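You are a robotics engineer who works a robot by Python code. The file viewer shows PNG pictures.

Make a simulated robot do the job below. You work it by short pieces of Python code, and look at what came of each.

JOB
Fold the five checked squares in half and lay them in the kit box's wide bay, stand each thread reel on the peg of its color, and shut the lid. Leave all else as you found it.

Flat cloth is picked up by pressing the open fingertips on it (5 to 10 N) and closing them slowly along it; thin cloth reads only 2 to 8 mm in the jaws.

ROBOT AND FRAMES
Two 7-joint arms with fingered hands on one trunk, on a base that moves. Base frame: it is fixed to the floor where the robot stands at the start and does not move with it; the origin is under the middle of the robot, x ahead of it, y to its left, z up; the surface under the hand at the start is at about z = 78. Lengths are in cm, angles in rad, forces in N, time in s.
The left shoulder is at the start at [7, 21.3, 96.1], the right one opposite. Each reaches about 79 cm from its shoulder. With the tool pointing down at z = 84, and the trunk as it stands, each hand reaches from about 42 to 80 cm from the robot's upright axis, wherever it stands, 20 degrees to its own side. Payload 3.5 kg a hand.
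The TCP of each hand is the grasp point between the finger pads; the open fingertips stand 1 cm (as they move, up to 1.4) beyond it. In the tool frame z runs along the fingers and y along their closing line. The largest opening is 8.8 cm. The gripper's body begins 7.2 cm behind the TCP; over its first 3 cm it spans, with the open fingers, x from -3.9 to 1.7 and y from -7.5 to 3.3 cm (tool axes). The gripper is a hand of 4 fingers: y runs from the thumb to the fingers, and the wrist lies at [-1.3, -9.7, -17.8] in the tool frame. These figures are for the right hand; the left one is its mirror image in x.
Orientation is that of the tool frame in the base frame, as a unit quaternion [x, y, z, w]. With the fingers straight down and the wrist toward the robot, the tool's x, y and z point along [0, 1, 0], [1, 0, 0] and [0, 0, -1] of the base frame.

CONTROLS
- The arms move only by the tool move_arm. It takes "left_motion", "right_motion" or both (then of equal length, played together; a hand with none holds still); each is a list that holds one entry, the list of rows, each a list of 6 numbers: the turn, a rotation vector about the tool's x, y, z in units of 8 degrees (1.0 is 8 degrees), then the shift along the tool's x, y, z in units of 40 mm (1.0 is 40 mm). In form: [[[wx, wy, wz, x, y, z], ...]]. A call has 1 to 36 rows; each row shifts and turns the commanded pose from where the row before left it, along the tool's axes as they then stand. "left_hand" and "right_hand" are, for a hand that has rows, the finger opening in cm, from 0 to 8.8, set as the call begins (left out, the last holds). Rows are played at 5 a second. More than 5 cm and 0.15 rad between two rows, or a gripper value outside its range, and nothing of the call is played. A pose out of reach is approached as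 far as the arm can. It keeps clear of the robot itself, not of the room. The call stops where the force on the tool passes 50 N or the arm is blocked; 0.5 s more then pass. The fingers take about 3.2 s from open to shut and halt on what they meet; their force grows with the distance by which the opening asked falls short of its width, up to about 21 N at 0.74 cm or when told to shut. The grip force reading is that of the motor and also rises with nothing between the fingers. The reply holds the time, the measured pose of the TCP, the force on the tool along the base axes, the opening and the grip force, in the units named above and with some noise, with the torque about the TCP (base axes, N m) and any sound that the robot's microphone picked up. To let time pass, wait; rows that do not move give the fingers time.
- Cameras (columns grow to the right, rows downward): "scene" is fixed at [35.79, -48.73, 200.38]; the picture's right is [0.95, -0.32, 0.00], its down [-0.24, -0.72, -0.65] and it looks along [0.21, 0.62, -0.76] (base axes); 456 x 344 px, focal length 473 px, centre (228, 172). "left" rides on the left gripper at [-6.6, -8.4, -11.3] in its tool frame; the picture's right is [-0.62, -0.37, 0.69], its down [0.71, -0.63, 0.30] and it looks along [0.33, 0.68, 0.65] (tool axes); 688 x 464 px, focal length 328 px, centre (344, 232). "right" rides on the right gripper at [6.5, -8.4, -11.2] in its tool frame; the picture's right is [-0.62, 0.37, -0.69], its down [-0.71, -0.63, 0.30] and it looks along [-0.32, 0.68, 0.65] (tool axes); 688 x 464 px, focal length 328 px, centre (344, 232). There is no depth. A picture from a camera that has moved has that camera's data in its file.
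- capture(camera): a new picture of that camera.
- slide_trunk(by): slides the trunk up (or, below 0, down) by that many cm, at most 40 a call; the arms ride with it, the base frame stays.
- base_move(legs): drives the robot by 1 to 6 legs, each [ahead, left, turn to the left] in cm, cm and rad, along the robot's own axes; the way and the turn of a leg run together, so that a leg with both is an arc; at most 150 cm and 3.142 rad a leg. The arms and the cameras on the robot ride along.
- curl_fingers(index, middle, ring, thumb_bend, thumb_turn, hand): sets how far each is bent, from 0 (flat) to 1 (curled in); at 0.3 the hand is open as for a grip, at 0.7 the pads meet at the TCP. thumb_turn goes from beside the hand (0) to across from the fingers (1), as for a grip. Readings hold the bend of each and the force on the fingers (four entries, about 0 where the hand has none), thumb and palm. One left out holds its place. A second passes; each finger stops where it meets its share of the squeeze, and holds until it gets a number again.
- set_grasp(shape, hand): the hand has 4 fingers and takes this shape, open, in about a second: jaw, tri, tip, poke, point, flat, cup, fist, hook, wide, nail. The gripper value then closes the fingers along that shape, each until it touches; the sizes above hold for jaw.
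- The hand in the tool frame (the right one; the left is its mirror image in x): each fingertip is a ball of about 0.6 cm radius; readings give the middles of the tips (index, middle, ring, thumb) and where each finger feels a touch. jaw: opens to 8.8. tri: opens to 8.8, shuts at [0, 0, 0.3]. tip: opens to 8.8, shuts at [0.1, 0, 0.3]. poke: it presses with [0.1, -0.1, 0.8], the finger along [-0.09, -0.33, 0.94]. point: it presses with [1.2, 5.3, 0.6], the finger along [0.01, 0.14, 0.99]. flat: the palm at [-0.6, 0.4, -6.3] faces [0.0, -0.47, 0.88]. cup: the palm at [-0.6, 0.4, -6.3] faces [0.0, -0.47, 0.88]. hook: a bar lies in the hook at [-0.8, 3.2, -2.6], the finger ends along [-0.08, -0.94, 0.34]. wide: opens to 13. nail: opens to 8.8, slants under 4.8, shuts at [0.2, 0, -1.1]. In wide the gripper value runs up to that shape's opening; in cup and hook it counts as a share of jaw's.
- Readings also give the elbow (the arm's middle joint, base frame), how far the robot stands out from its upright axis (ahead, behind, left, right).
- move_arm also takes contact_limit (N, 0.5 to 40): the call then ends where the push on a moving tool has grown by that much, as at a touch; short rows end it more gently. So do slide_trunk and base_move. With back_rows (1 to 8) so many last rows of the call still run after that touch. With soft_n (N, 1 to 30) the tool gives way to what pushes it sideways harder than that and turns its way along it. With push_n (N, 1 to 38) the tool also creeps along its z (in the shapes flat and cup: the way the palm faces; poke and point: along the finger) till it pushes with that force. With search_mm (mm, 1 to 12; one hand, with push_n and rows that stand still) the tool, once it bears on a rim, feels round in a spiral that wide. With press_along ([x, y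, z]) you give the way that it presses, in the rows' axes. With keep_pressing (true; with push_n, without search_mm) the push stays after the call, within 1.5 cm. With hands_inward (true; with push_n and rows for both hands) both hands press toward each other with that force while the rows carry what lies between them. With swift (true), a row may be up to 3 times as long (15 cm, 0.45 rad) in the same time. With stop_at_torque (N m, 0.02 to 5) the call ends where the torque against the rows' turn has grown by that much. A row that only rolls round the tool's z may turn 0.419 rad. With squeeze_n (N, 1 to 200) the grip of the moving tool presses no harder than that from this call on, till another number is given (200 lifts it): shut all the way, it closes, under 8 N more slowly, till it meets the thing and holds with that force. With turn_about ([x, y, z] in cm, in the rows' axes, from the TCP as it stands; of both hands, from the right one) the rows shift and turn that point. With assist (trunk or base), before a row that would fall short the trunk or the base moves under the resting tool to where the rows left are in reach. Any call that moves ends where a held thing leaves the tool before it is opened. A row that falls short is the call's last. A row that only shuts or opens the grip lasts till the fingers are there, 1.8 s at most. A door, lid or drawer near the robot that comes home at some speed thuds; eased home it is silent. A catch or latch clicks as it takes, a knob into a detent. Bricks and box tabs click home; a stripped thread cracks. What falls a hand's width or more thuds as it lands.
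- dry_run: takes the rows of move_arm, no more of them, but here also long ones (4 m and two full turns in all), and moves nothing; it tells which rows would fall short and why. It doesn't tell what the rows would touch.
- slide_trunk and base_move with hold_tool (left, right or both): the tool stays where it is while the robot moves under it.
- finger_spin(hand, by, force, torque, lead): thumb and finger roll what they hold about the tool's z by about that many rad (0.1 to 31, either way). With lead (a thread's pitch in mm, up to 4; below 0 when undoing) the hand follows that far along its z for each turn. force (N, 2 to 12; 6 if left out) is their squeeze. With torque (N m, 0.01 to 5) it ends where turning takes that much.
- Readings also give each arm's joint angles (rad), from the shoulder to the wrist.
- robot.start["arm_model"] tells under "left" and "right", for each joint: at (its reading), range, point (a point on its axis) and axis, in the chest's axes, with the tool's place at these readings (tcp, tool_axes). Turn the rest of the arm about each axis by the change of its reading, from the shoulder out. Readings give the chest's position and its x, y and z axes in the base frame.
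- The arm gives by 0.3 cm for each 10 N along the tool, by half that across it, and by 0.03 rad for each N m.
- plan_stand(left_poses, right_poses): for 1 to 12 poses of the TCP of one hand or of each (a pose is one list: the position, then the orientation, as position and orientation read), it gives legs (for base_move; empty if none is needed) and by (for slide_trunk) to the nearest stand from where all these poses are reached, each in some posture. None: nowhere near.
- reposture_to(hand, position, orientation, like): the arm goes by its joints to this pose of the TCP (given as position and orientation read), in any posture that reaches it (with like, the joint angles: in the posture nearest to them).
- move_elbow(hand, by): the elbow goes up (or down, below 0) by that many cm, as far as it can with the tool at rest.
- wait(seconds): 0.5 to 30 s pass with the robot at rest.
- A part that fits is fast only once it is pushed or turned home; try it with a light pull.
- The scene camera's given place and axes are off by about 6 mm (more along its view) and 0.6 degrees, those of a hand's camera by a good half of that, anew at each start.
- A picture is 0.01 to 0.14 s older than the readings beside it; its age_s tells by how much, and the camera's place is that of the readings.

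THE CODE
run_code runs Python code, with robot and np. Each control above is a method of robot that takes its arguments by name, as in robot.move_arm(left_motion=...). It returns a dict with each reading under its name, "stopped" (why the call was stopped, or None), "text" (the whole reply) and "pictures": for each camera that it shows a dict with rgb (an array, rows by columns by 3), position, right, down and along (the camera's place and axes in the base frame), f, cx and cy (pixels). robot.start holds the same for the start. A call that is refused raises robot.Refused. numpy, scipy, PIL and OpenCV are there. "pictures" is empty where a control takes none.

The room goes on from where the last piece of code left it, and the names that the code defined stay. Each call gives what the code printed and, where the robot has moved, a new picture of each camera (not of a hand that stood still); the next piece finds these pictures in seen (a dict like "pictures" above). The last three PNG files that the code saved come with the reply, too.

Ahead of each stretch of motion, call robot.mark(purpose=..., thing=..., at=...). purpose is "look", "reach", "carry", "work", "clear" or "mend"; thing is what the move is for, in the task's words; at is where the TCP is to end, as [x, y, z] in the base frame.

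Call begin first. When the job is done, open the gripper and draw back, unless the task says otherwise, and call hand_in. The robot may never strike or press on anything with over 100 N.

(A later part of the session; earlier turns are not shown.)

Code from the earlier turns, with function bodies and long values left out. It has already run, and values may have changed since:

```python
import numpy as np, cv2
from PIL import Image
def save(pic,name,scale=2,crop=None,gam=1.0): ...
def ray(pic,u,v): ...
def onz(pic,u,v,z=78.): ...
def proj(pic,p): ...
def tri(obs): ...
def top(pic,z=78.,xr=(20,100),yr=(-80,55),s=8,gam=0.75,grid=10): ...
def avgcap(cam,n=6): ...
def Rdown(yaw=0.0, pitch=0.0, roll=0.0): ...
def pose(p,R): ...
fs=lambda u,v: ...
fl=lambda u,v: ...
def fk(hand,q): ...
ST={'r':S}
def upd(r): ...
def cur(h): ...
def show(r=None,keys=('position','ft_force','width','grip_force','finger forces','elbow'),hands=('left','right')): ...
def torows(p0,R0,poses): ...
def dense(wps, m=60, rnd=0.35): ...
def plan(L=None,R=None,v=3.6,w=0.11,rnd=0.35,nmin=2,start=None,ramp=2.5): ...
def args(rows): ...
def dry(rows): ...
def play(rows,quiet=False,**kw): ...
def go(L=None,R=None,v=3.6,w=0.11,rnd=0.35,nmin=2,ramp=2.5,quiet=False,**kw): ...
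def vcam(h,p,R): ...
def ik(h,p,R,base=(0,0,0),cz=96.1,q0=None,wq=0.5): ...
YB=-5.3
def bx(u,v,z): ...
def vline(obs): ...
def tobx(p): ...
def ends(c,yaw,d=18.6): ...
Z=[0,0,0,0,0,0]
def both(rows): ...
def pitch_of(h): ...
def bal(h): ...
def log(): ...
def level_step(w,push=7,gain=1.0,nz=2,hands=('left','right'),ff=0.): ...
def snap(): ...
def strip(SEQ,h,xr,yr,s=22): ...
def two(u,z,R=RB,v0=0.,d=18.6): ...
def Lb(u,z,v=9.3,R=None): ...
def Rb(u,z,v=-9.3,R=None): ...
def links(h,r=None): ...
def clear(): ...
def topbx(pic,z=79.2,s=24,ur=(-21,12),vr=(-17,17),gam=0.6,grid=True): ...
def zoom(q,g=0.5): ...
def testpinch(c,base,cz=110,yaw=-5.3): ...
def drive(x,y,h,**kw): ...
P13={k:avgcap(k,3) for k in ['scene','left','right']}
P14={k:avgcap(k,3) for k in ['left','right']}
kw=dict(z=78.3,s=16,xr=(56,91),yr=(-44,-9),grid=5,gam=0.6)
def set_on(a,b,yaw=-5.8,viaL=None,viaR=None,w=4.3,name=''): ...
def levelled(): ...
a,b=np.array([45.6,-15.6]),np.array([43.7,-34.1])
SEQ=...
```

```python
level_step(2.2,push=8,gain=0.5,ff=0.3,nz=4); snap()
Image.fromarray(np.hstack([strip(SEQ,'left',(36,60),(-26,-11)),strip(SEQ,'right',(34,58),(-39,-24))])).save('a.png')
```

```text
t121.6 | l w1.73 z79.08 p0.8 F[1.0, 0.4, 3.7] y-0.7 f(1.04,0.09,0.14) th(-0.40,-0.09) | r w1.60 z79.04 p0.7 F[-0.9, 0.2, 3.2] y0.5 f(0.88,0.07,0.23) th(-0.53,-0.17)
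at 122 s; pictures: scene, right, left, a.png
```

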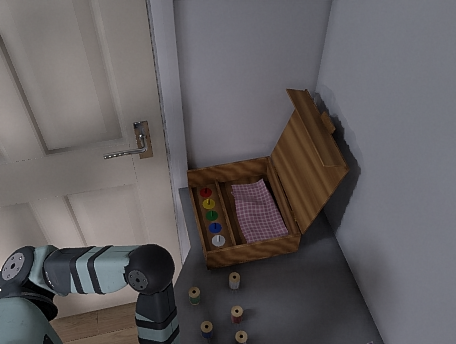

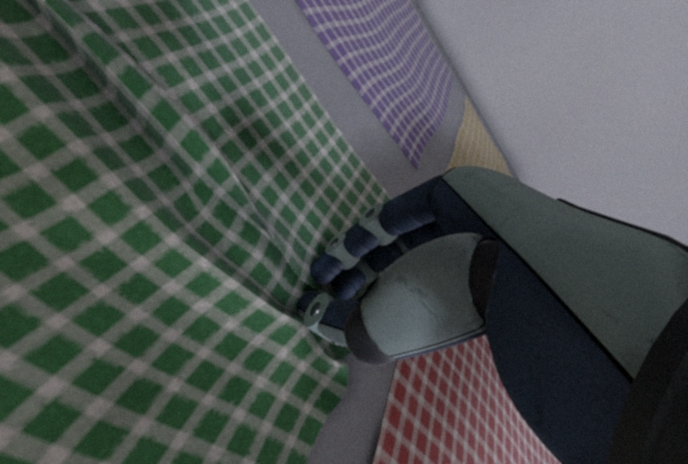

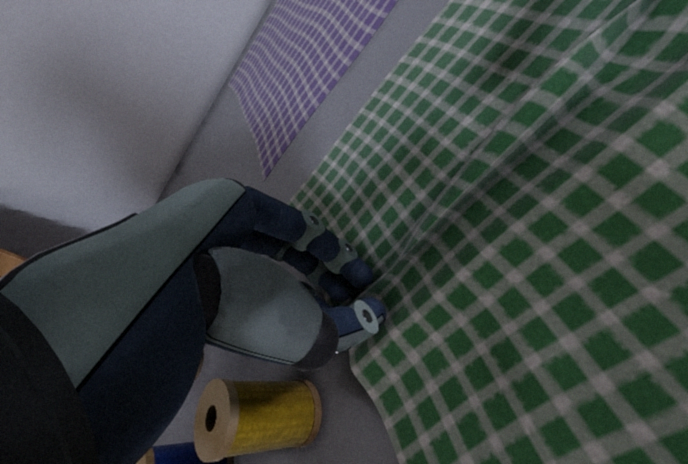

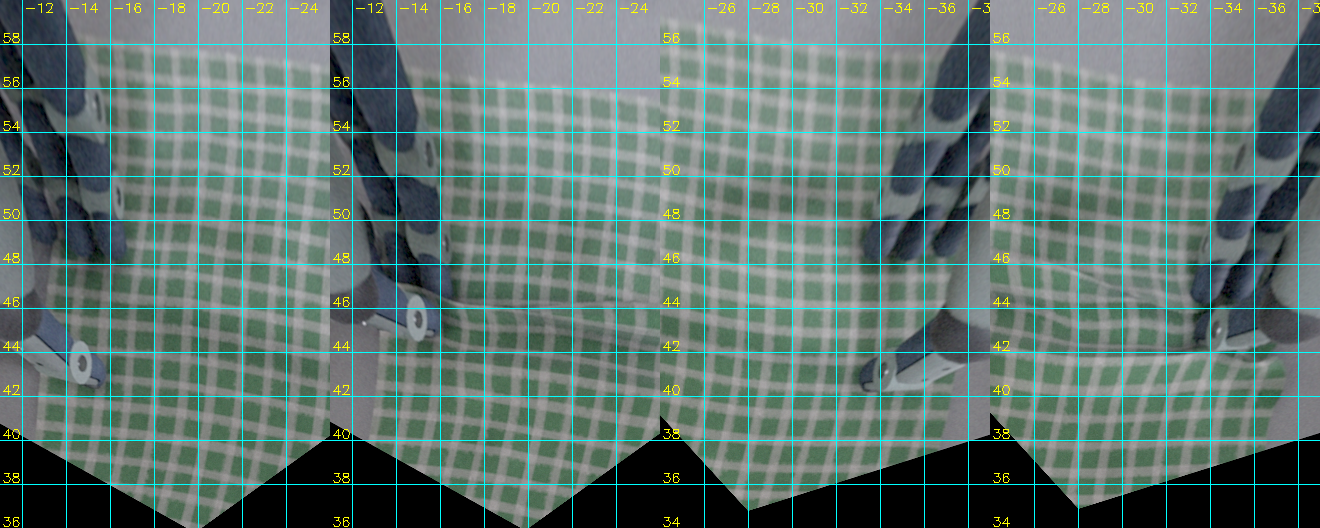

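```python
q={k:avgcap(k,4) for k in ['left','right']}
def zoom2(q,g=0.5,s=4): return np.hstack([cv2.resize((255*(q['left']['rgb'][210:390,300:480]/255.)**g).astype(np.uint8),None,fx=s,fy=s,interpolation=cv2.INTER_CUBIC),cv2.resize((255*(q['right']['rgb'][210:390,210:390]/255.)**g).astype(np.uint8),None,fx=s,fy=s,interpolation=cv2.INTER_CUBIC)])
Image.fromarray(zoom2(q)).save('a.png')
r=robot.capture(camera='left'); print(r['text'])
```

```text
taken
at 122 s; pictures: a.png
```

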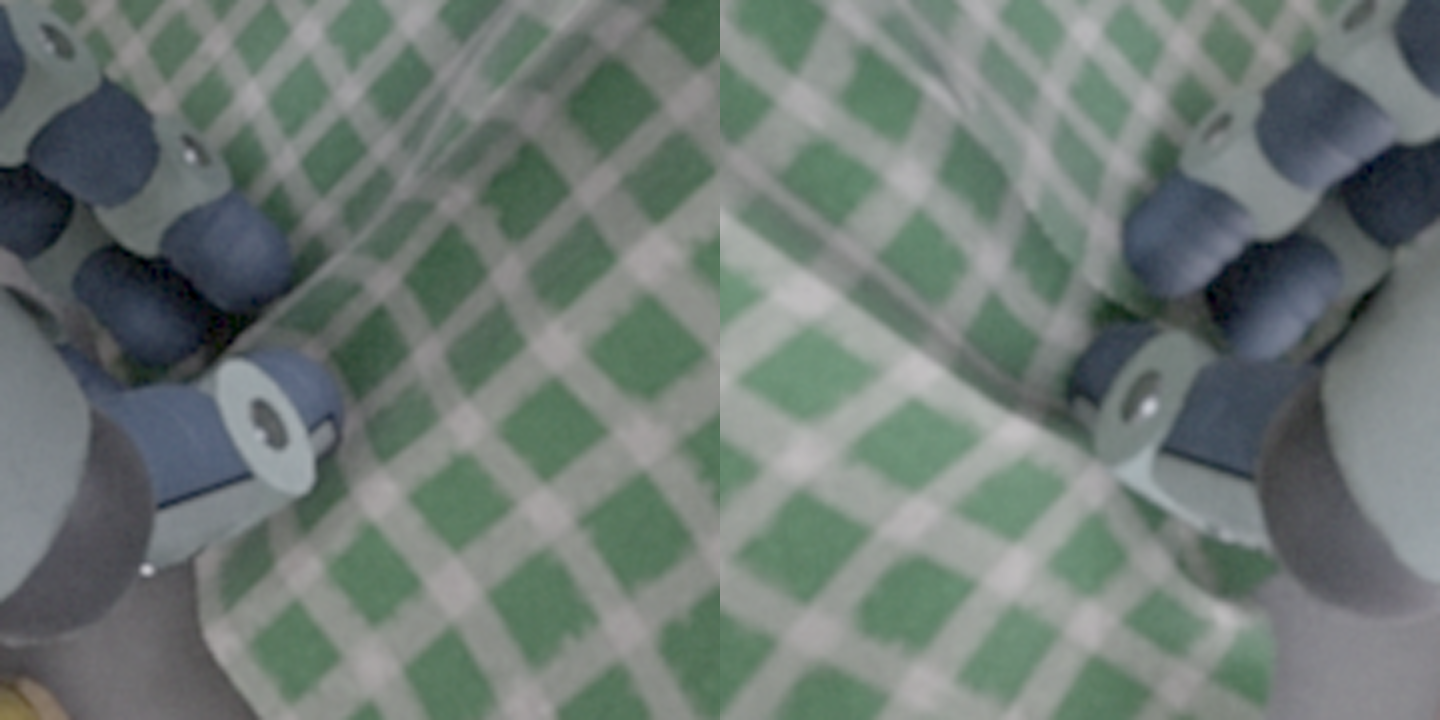

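```python
r=upd(robot.move_arm(**both([Z]*6),push_n=7,left_hand=0,right_hand=0)); log(); snap()
(pl_,Rl),(pr_,Rr_)=cur('left'),cur('right')
robot.mark(purpose='work',thing='green checked square (lift so that it folds)',at=list(pl_+[0,0,3.5]))
r=go(L=[(pl_+[0,0,3.5],Rl)],R=[(pr_+[0,0,3.5],Rr_)],v=1.0,quiet=True); log(); snap()
Image.fromarray(np.vstack([zoom(q) for q in SEQ[-2:]])).save('a.png')
```

```text
t124.8 | l w0.16 z79.20 p1.0 F[6.4, 4.5, 2.8] y-8.8 f(0.53,0.16,0.24) th(-0.13,0.07) | r w0.00 z79.25 p0.9 F[-0.6, 0.7, 3.9] y1.5 f(0.24,0.44,0.24) th(-0.11,0.05) stopped in row 6 (right hand): the held thing left the tool; the commanded pose is now the measured one
t127.5 | l w0.03 z82.60 p0.8 F[0.2, -0.1, 0.1] y0.0 f(0.45,0.16,0.30) th(-0.11,-0.04) | r w0.00 z82.60 p0.8 F[-0.5, 0.1, 0.4] y0.0 f(0.14,0.40,0.29) th(0.36,-0.01)
at 128 s; pictures: scene, right, left, a.png
```

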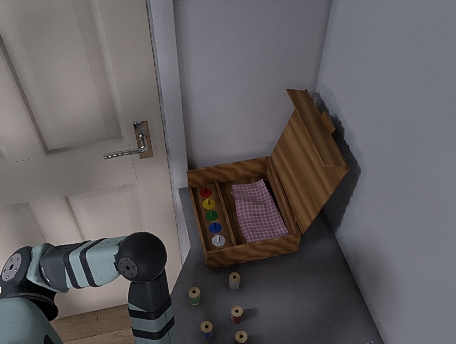

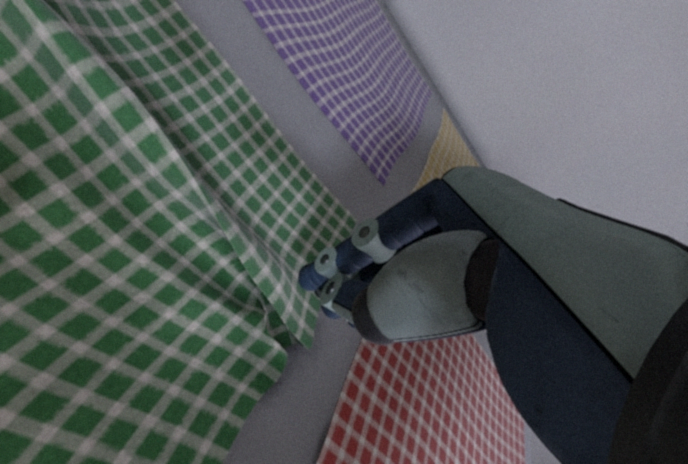

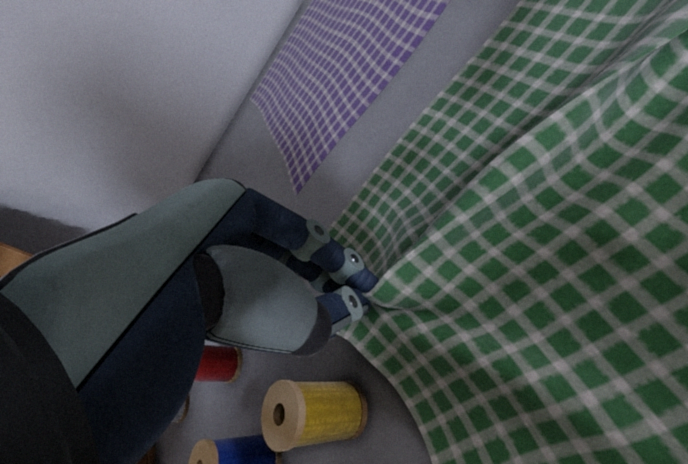

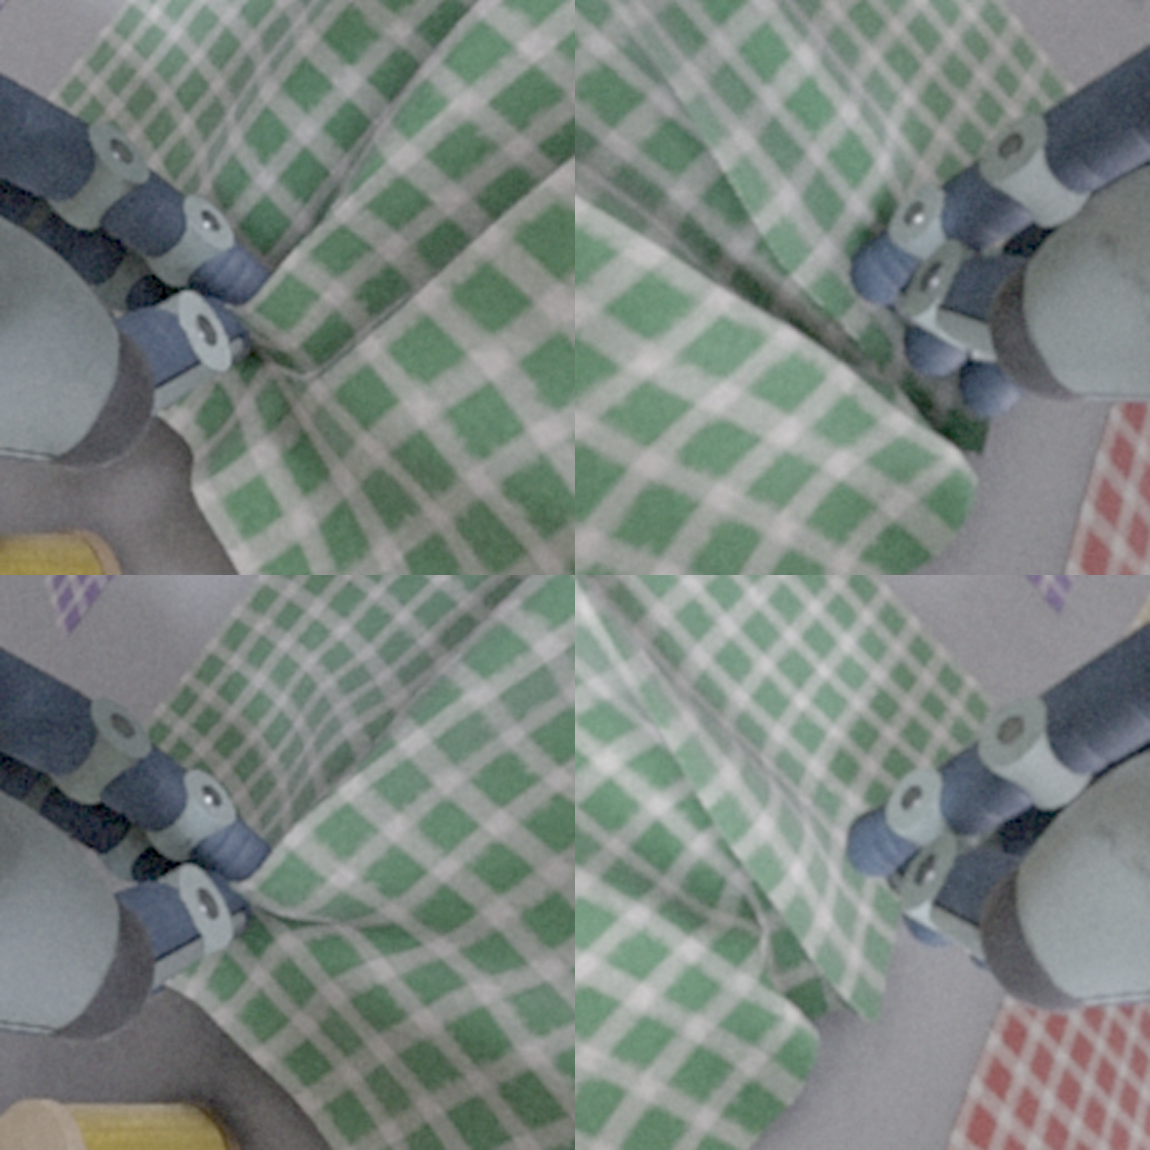

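```python
q={k:avgcap(k,3) for k in ['left','right']}
kw=dict(z=78.3,s=24,xr=(29,60),grid=2,gam=0.6)
Image.fromarray(np.hstack([top(q['left'],yr=(-32,-8),**kw),top(q['right'],yr=(-42,-18),**kw)])).save('a.png')
save(q['right'],'r.png',2,gam=0.6)
print(cur('left')[0],cur('right')[0])
```

```text
[ 45.84 -15.66  82.6 ] [ 43.7  -34.17  82.6 ]
at 128 s; pictures: a.png, r.png
```

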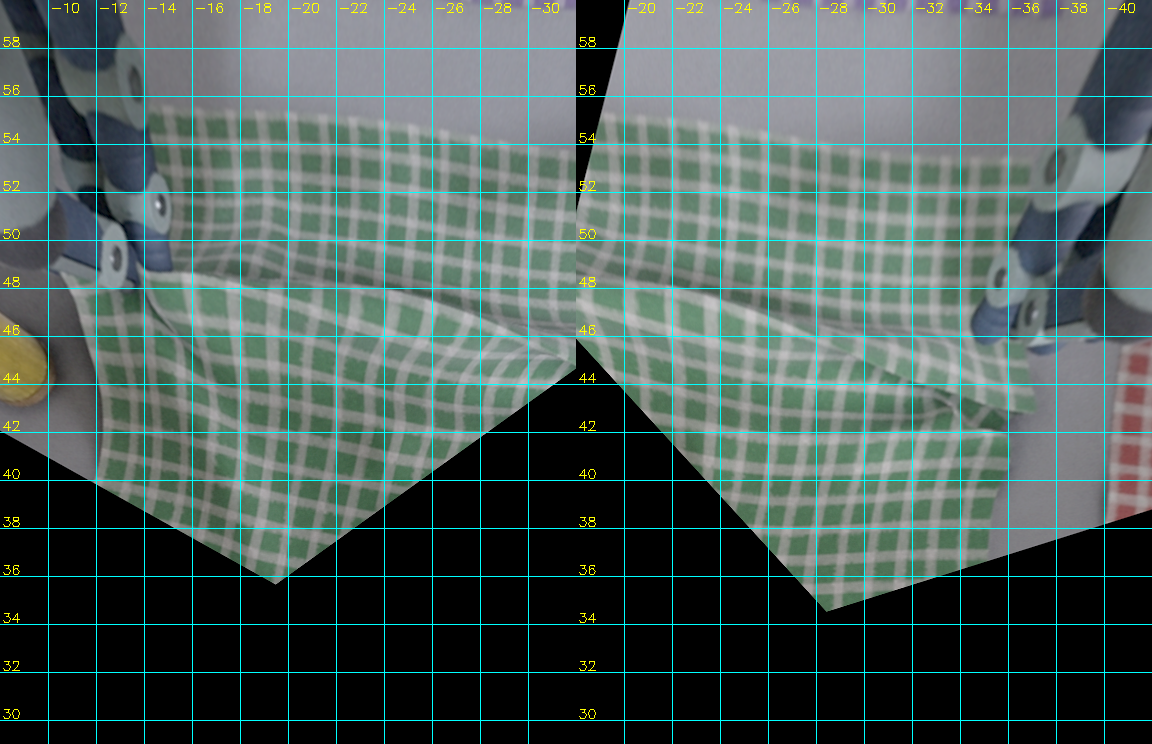

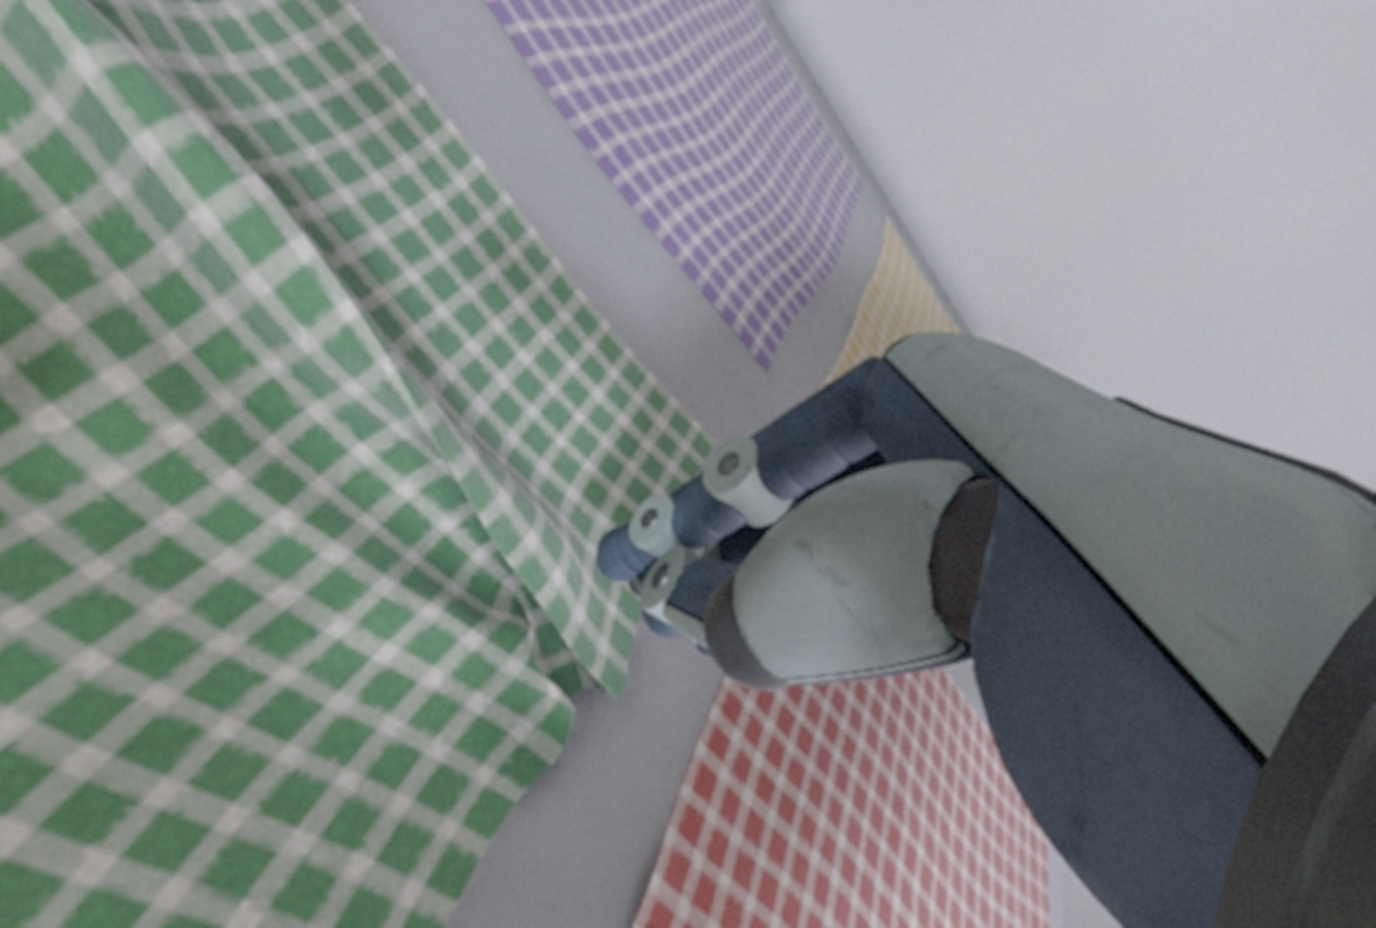

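```python
robot.mark(purpose='mend',thing='green checked square (pinch its right end anew)',at=[43.3,-33.6,79.3])
RR=Rdown(-5.8,0.6)
r=go(R=[([43.3,-33.6,82.0],RR)],v=0.2,ramp=0,nmin=7,right_hand=4.6,quiet=True); log()
r=go(R=[([43.3,-33.6,80.0],RR)],v=0.8,quiet=True)
upd(robot.move_arm(right_motion=[[Z]*5],push_n=5)); log()
SEQ=[];snap()
upd(robot.move_arm(right_motion=[[Z]*8],push_n=5,right_hand=8.3)); log(); snap()
Image.fromarray(strip(SEQ,'right',(34,58),(-40,-22),s=28)).save('a.png')
```

```text
t129.9 | l w0.03 z82.58 p0.8 F[0.2, 0.0, 0.1] y0.0 f(0.45,0.16,0.30) th(-0.11,-0.04) | r w4.61 z82.01 p0.8 F[-0.4, 0.1, 0.6] y0.0 f(2.94,0.20,0.28) th(-2.94,0.18) 
t132.9 | l w0.03 z82.59 p0.8 F[0.0, 0.0, 0.2] y0.0 f(0.45,0.16,0.30) th(-0.11,-0.04) | r w4.64 z79.17 p0.4 F[-0.3, -0.4, 1.6] y0.1 f(2.94,0.20,0.28) th(-2.91,0.09) 
t136.3 | l w0.03 z82.58 p0.8 F[0.0, -0.1, 0.1] y0.0 f(0.45,0.16,0.30) th(-0.11,-0.04) | r w7.74 z79.12 p0.9 F[1.4, -0.1, 5.2] y4.3 f(4.72,0.16,0.30) th(-4.87,0.24)
at 136 s; pictures: scene, right, a.png
```

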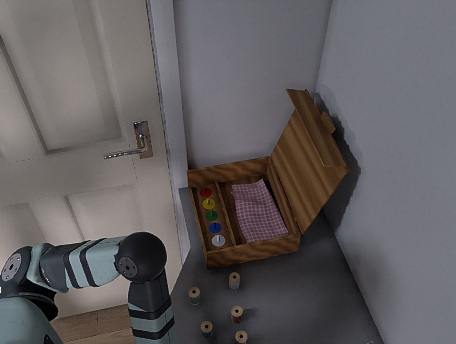

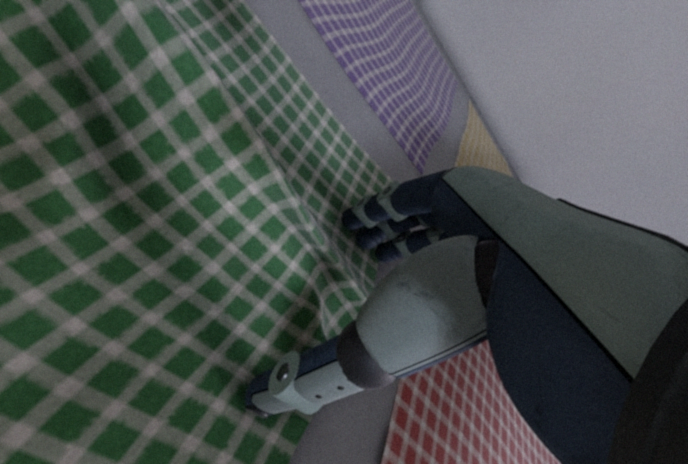

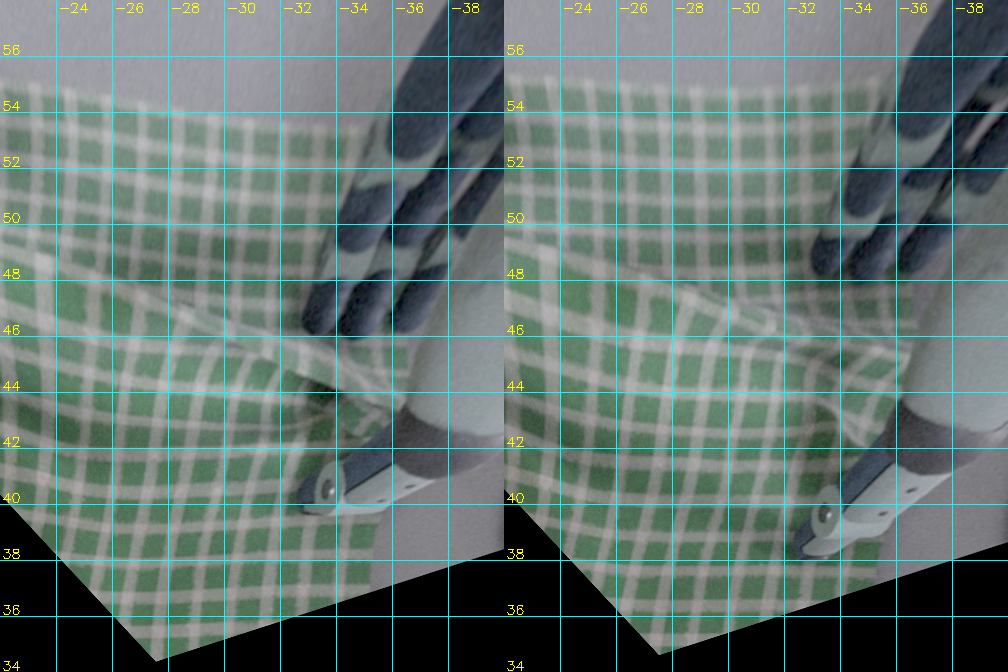

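```python
upd(robot.move_arm(right_motion=[[[-0.03,0,0,0,0,0]]+[Z]*6],push_n=7,right_hand=4.6)); log(); snap()
Image.fromarray(strip(SEQ[-2:],'right',(34,58),(-40,-22),s=28)).save('a.png')
save(SEQ[-1]['right'],'r.png',3,crop=(100,120,450,464),gam=0.55)
```

```text
t138.3 | l w0.03 z82.59 p0.8 F[-0.1, 0.0, 0.2] y0.0 f(0.45,0.16,0.30) th(-0.11,-0.04) | r w2.72 z79.10 p0.9 F[0.8, -0.1, 3.5] y3.9 f(1.86,0.24,0.22) th(-1.13,0.02)
at 139 s; pictures: scene, right, a.png, r.png
```

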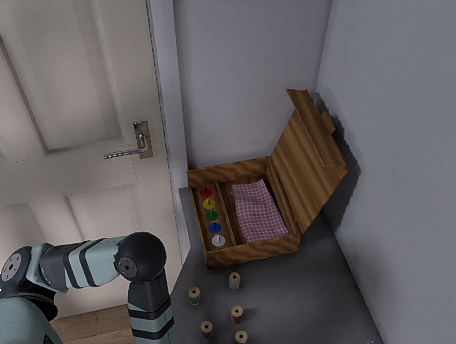

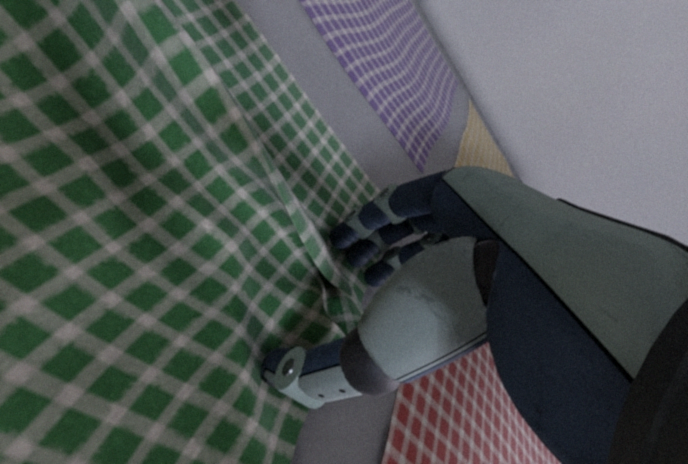

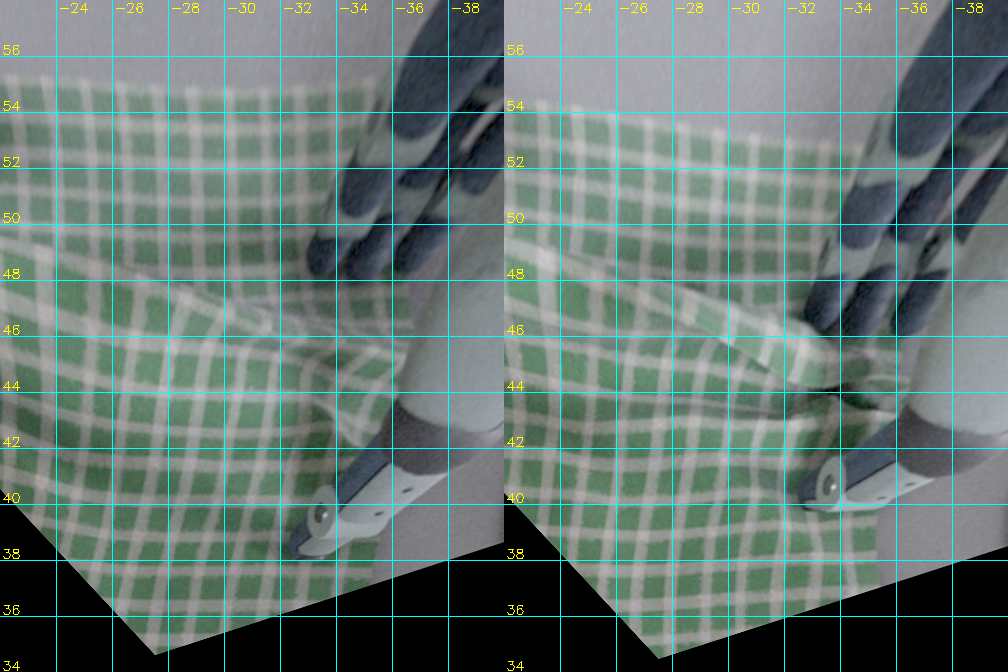

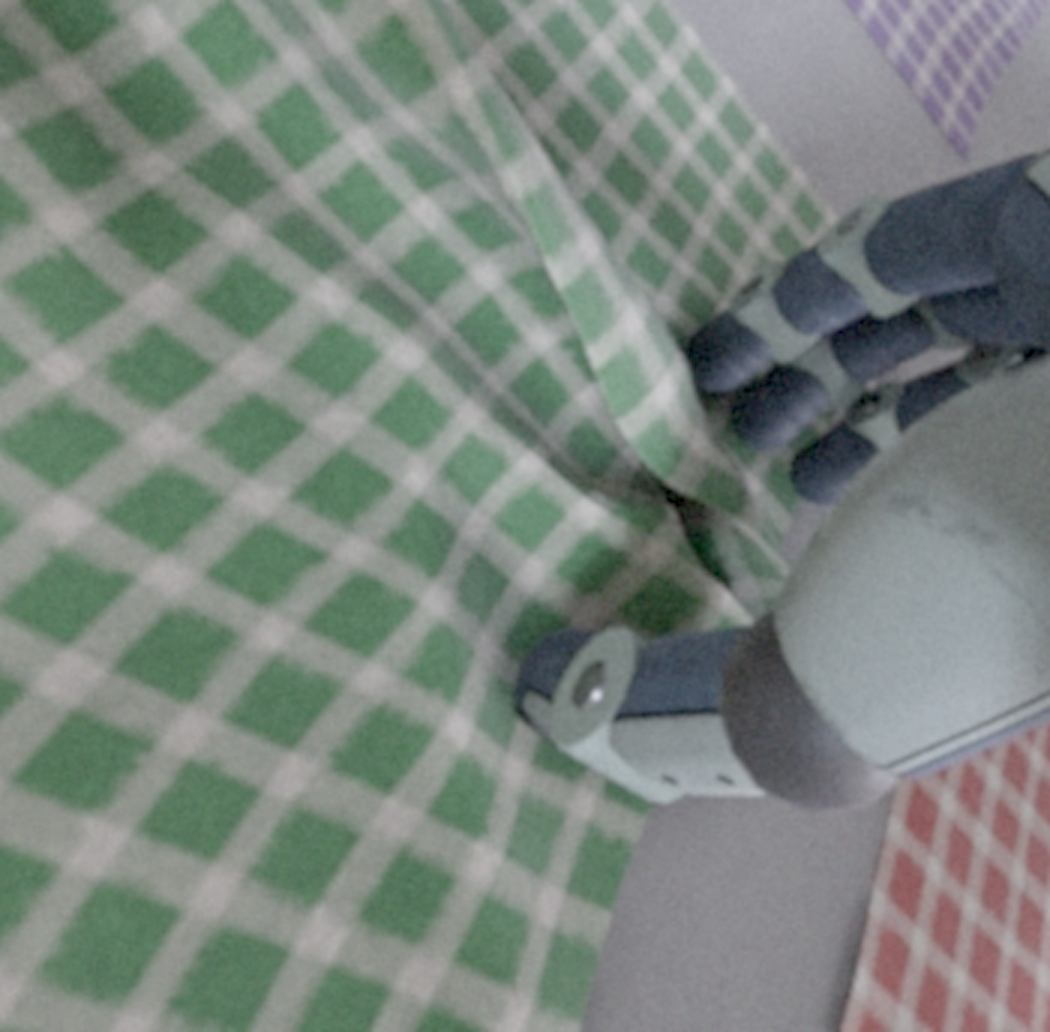

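```python
robot.mark(purpose='work',thing='green checked square (pinch up the middle line)',at=[43.3,-33.6,82.6])
upd(robot.move_arm(right_motion=[[[-0.08,0,0,0,0,0]]+[Z]*9],push_n=6,right_hand=0)); log(); snap()
p,Rr_=cur('right')
r=go(R=[([p[0],p[1],82.6],Rr_)],v=1.0,quiet=True); log(); snap()
Image.fromarray(np.hstack([zoom(q)[:,575:] for q in SEQ[-2:]])).save('a.png')
Image.fromarray(strip(SEQ[-3:-1],'right',(34,58),(-40,-22),s=28)).save('b.png')
```

```text
t141.7 | l w0.03 z82.59 p0.8 F[0.1, -0.1, 0.2] y0.0 f(0.45,0.16,0.30) th(-0.14,0.09) | r w4.54 z79.27 p1.0 F[0.1, -0.2, 1.5] y0.0 f(2.94,0.31,0.24) th(-2.83,0.33) stopped in row 10 (right hand): the held thing left the tool; the commanded pose is now the measured one
t144.3 | l w0.03 z82.58 p0.8 F[0.2, 0.0, 0.2] y0.0 f(0.45,0.16,0.30) th(-0.14,0.09) | r w4.54 z82.51 p1.0 F[-0.3, -0.2, 0.3] y0.0 f(2.94,0.31,0.24) th(-3.01,0.22)
at 145 s; pictures: scene, right, a.png, b.png
```

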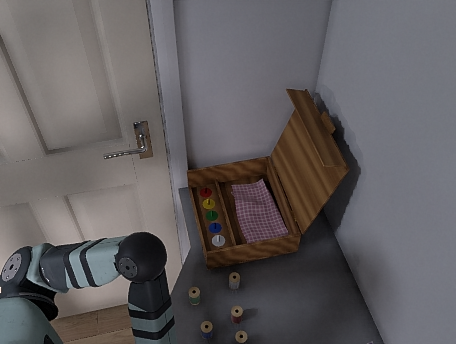

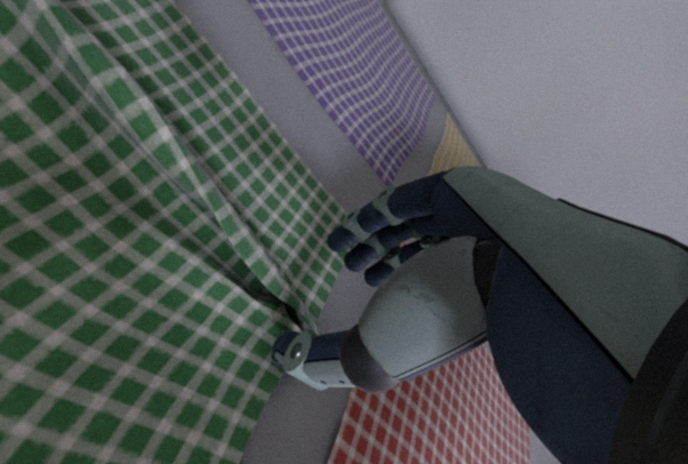

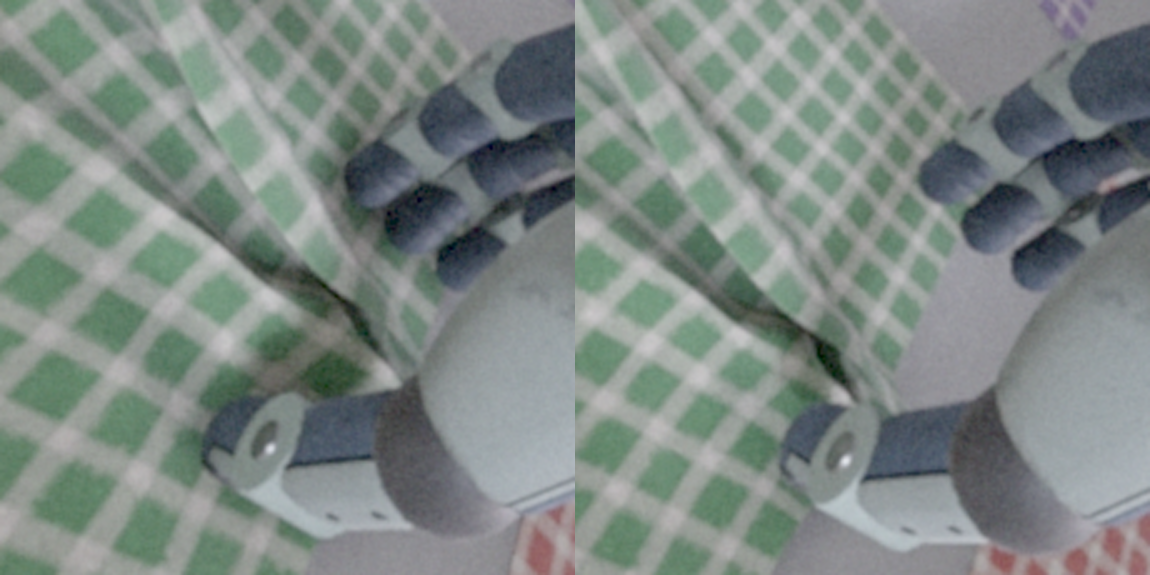

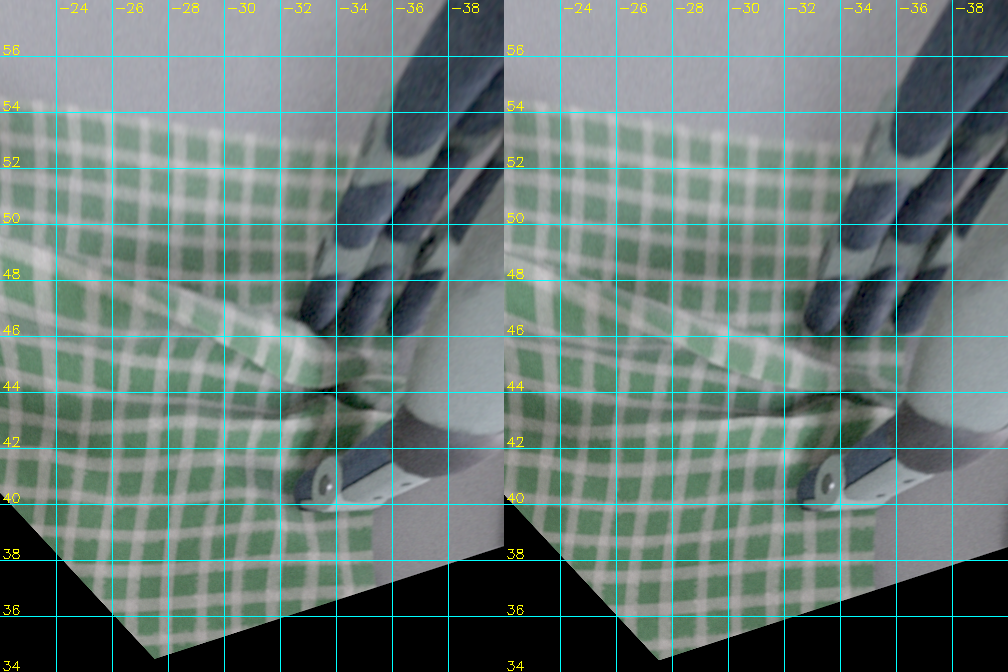

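```python
robot.mark(purpose='mend',thing='green checked square (pinch its right end anew)',at=[43.3,-33.6,79.3])
r=go(R=[([43.3,-33.4,79.8],Rdown(-5.8,1.0))],v=1.0,quiet=True,right_hand=5.2); log()
upd(robot.move_arm(right_motion=[[Z]*5],push_n=7)); log()
r=upd(robot.move_arm(right_motion=[[Z]*12],push_n=7,right_hand=0)); log(); print(r['right_grip_force'],r['right_finger forces'],r['right_bend'])
snap()
Image.fromarray(zoom2(SEQ[-1])).save('a.png')
Image.fromarray(strip(SEQ[-2:],'right',(34,58),(-40,-22),s=28)).save('b.png')
```

```text
t147.2 | l w0.03 z82.58 p0.8 F[0.1, 0.0, 0.1] y0.0 f(0.45,0.16,0.30) th(-0.14,0.09) | r w4.96 z79.78 p1.0 F[-0.6, 0.1, 0.5] y0.0 f(3.20,0.37,0.35) th(-3.36,0.15) 
t148.8 | l w0.03 z82.59 p0.8 F[0.3, 0.0, 0.1] y0.0 f(0.45,0.16,0.30) th(-0.14,0.09) | r w5.18 z79.19 p1.0 F[-1.2, -0.3, 10.2] y-1.6 f(3.20,0.37,0.35) th(-3.30,0.25) 
t153.7 | l w0.03 z82.60 p0.8 F[0.2, -0.3, 0.3] y0.0 f(0.45,0.16,0.30) th(-0.14,0.09) | r w0.00 z79.19 p1.2 F[-1.2, -2.2, 6.7] y1.1 f(0.23,0.23,0.26) th(-0.52,0.26) 
21.1 [0.1, 0.0, 0.0, 0.0, 0.0, 0.0] [0.69, 0.72, 0.72, 0.69, 1.0]
at 154 s; pictures: scene, right, a.png, b.png
```

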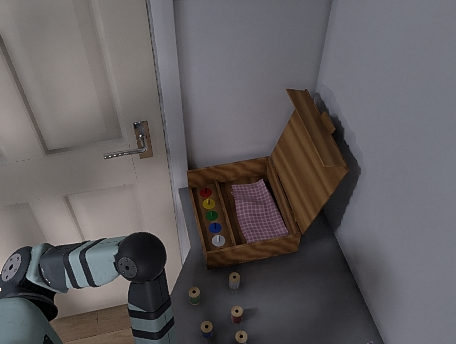

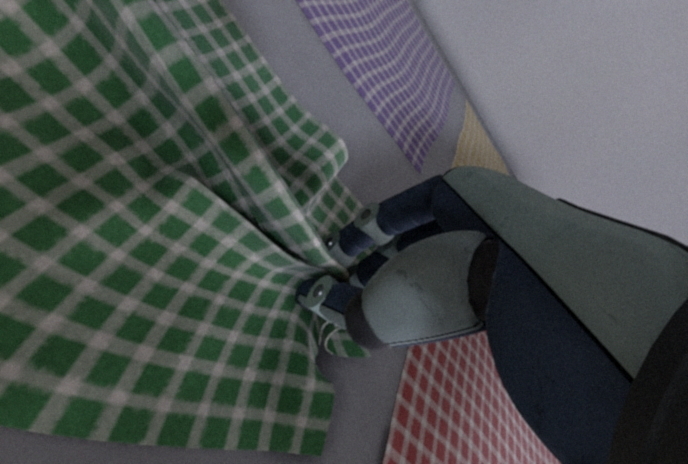

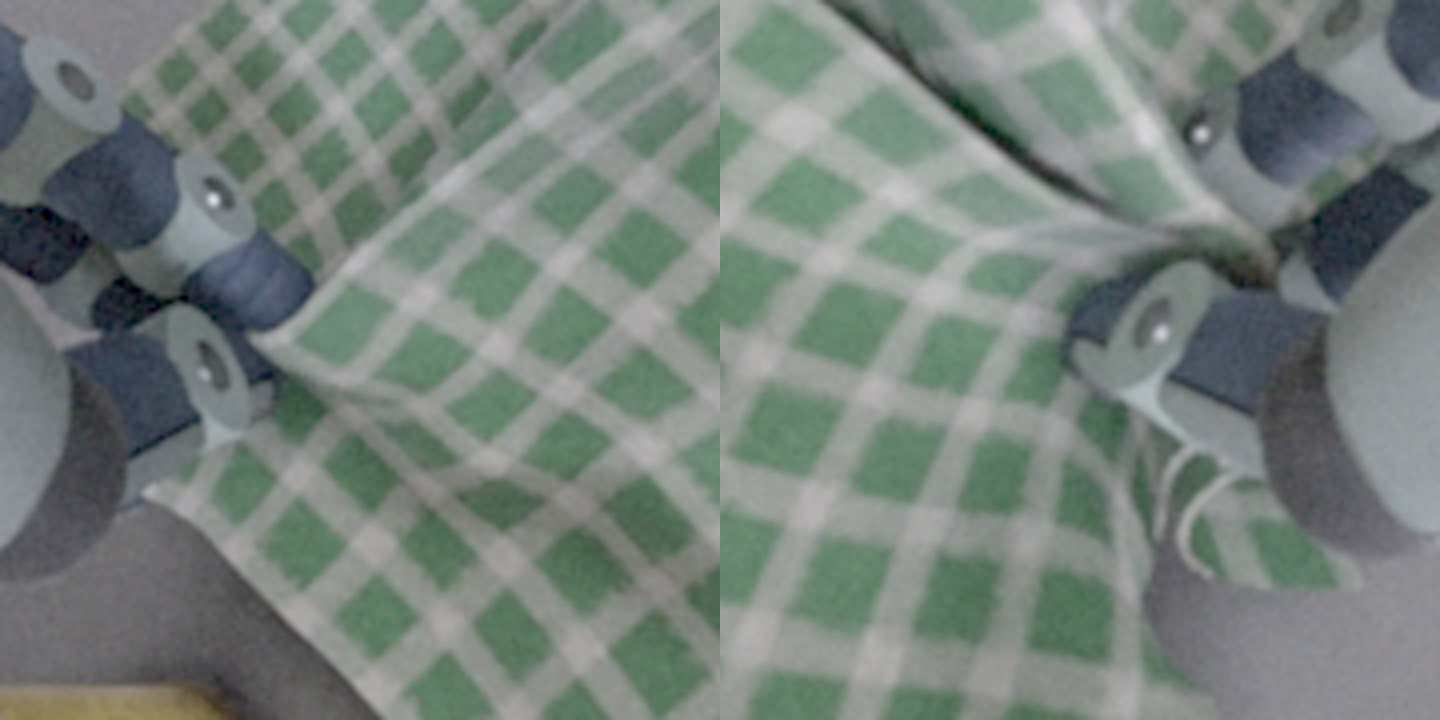

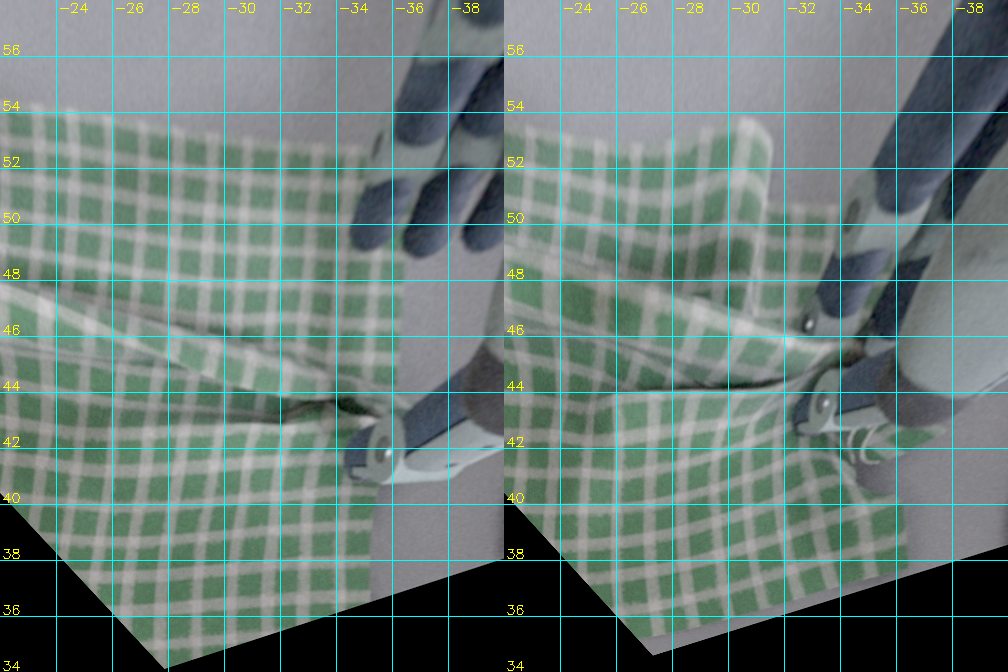

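```python
robot.mark(purpose='carry',thing='green checked square',at=[48,-14,101])
pl=plan(L=[([45.9,-15.7,87],Rdown(-5.8,1)),([46.5,-15.7,93],Rdown(-5.8,3)),([51,-12,101],Rdown(-3,8))],R=[([43.4,-33.5,84.5],Rdown(-5.8,1)),([44,-33.6,90.5],Rdown(-5.8,3)),([47,-29.7,98.5],Rdown(-3,8))],v=1.8)
d_=dry(pl)
if 'every row' in d_['text']:
    r=play(pl,quiet=True); log()
    q={k:robot.capture(camera=k)['pictures'][k] for k in ['scene','left','right']}; Q1=q
```

```text
dry 14 every row is in reach
left fingertips at the last pose, as now bent (base frame): [[51.2, -12.5, 100.8], [51.8, -11.1, 100.8], [51.1, -9.6, 100.9], [50.8, -11.6, 101.0]]
right fingertips at the last pose, as now bent (base frame): [[47.7, -29.0, 98.0], [46.7, -30.6, 97.8], [46.6, -31.9, 98.0], [46.5, -29.2, 97.9]]
t157.7 | l w0.03 z100.95 p7.9 F[0.0, -0.9, 0.0] y0.0 f(0.45,0.16,0.30) th(-0.14,0.09) | r w0.00 z98.16 p7.6 F[-0.5, 1.2, 1.0] y0.0 f(0.14,0.34,0.26) th(-0.55,0.09)
at 159 s; pictures: scene, right, left
```

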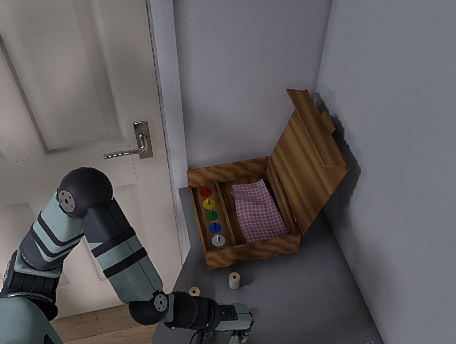

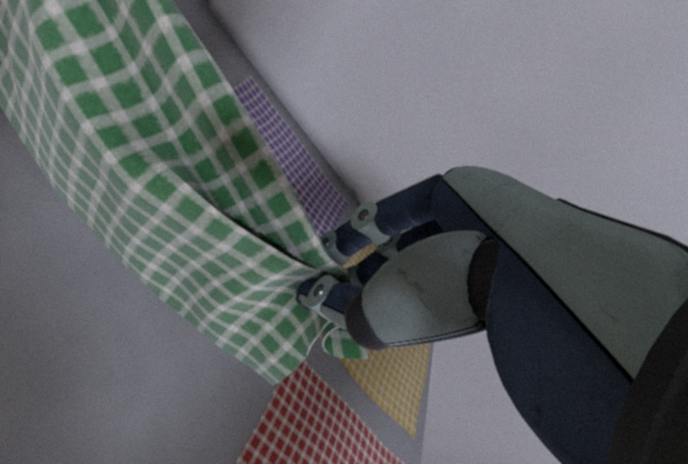

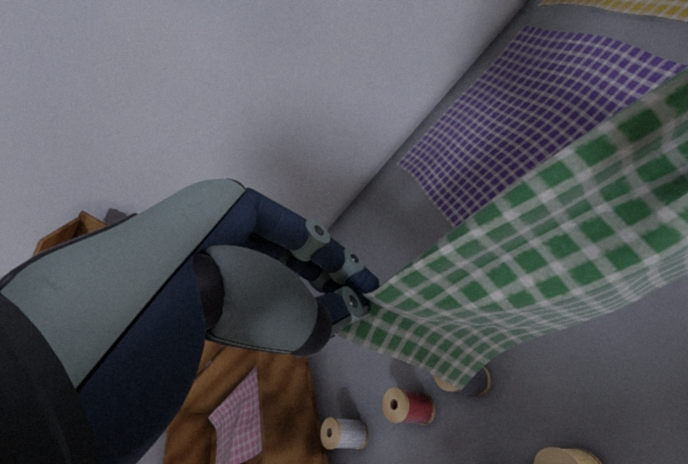

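```python
robot.mark(purpose='carry',thing='green checked square',at=list(bx(-6.5,9.1,97)))
r=drive(12,9.3,0.0)
dd=np.linalg.norm(cur('left')[0]-cur('right')[0]); print(dd)
R8=Rdown(YB+15,8)
pl=plan(L=[Lb(-7,101,7.5,R8),Lb(-7,96,9.0,R8)],R=[Rb(-7.3,98.2,-10.6,R8),Rb(-7.3,93.2,-9.1,R8)],v=2.6)
d_=dry(pl)
if 'every row' in d_['text']:
    r=play(pl,quiet=True); log(); clear()
    Q2={k:robot.capture(camera=k)['pictures'][k] for k in ['scene','left','right']}
    save(Q2['scene'],'s.png',8,crop=(180,140,310,270),gam=0.6)
```

```text
t 162.0 stopped: None | base [11.91, 9.19, -0.005] chest z 110.22 out [54.0, 26.0, 30.0, 38.0]
  left {'position': [62.16, 17.07, 100.94], 'ft_force': [0.1, -0.9, 0.2], 'width': 0.03, 'elbow': [35.3, 31.41, 135.01]}
  right {'position': [61.93, -1.16, 98.14], 'ft_force': [-0.7, 0.8, 1.2], 'width': 0.0, 'elbow': [36.6, -21.92, 131.9]}
18.445210760519924
dry 13 every row is in reach
left fingertips at the last pose, as now bent (base frame): [[66.1, 40.6, 95.9], [66.4, 42.0, 95.8], [65.4, 43.4, 95.9], [65.6, 41.3, 96.0]]
right fingertips at the last pose, as now bent (base frame): [[64.3, 24.0, 92.9], [63.9, 22.1, 92.8], [64.1, 20.7, 93.0], [63.4, 23.3, 93.0]]
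t166.3 | l w0.03 z100.21 p8.3 F[-0.2, -0.4, -0.1] y0.0 f(0.45,0.16,0.30) th(-0.14,0.09) | r w0.00 z97.50 p7.7 F[-1.0, 0.0, -0.3] y0.0 f(0.14,0.34,0.26) th(-0.55,0.09) stopped in row 12 (left hand): the arm was blocked (forearm on something outside); the commanded pose is now the measured one
left q [2.742, 0.667, 0.361, 2.054, 0.693, 0.154, -0.325] | elbow,j5,j6 (u,v,z): [(-41.9, 11.2, 131.5), (-23.6, 2.2, 122.3), (-19.3, 3.0, 116.6)]
at 168 s; hardest press of base, trunk or arm so far: 66 N; pictures: scene, right, left, s.png
```

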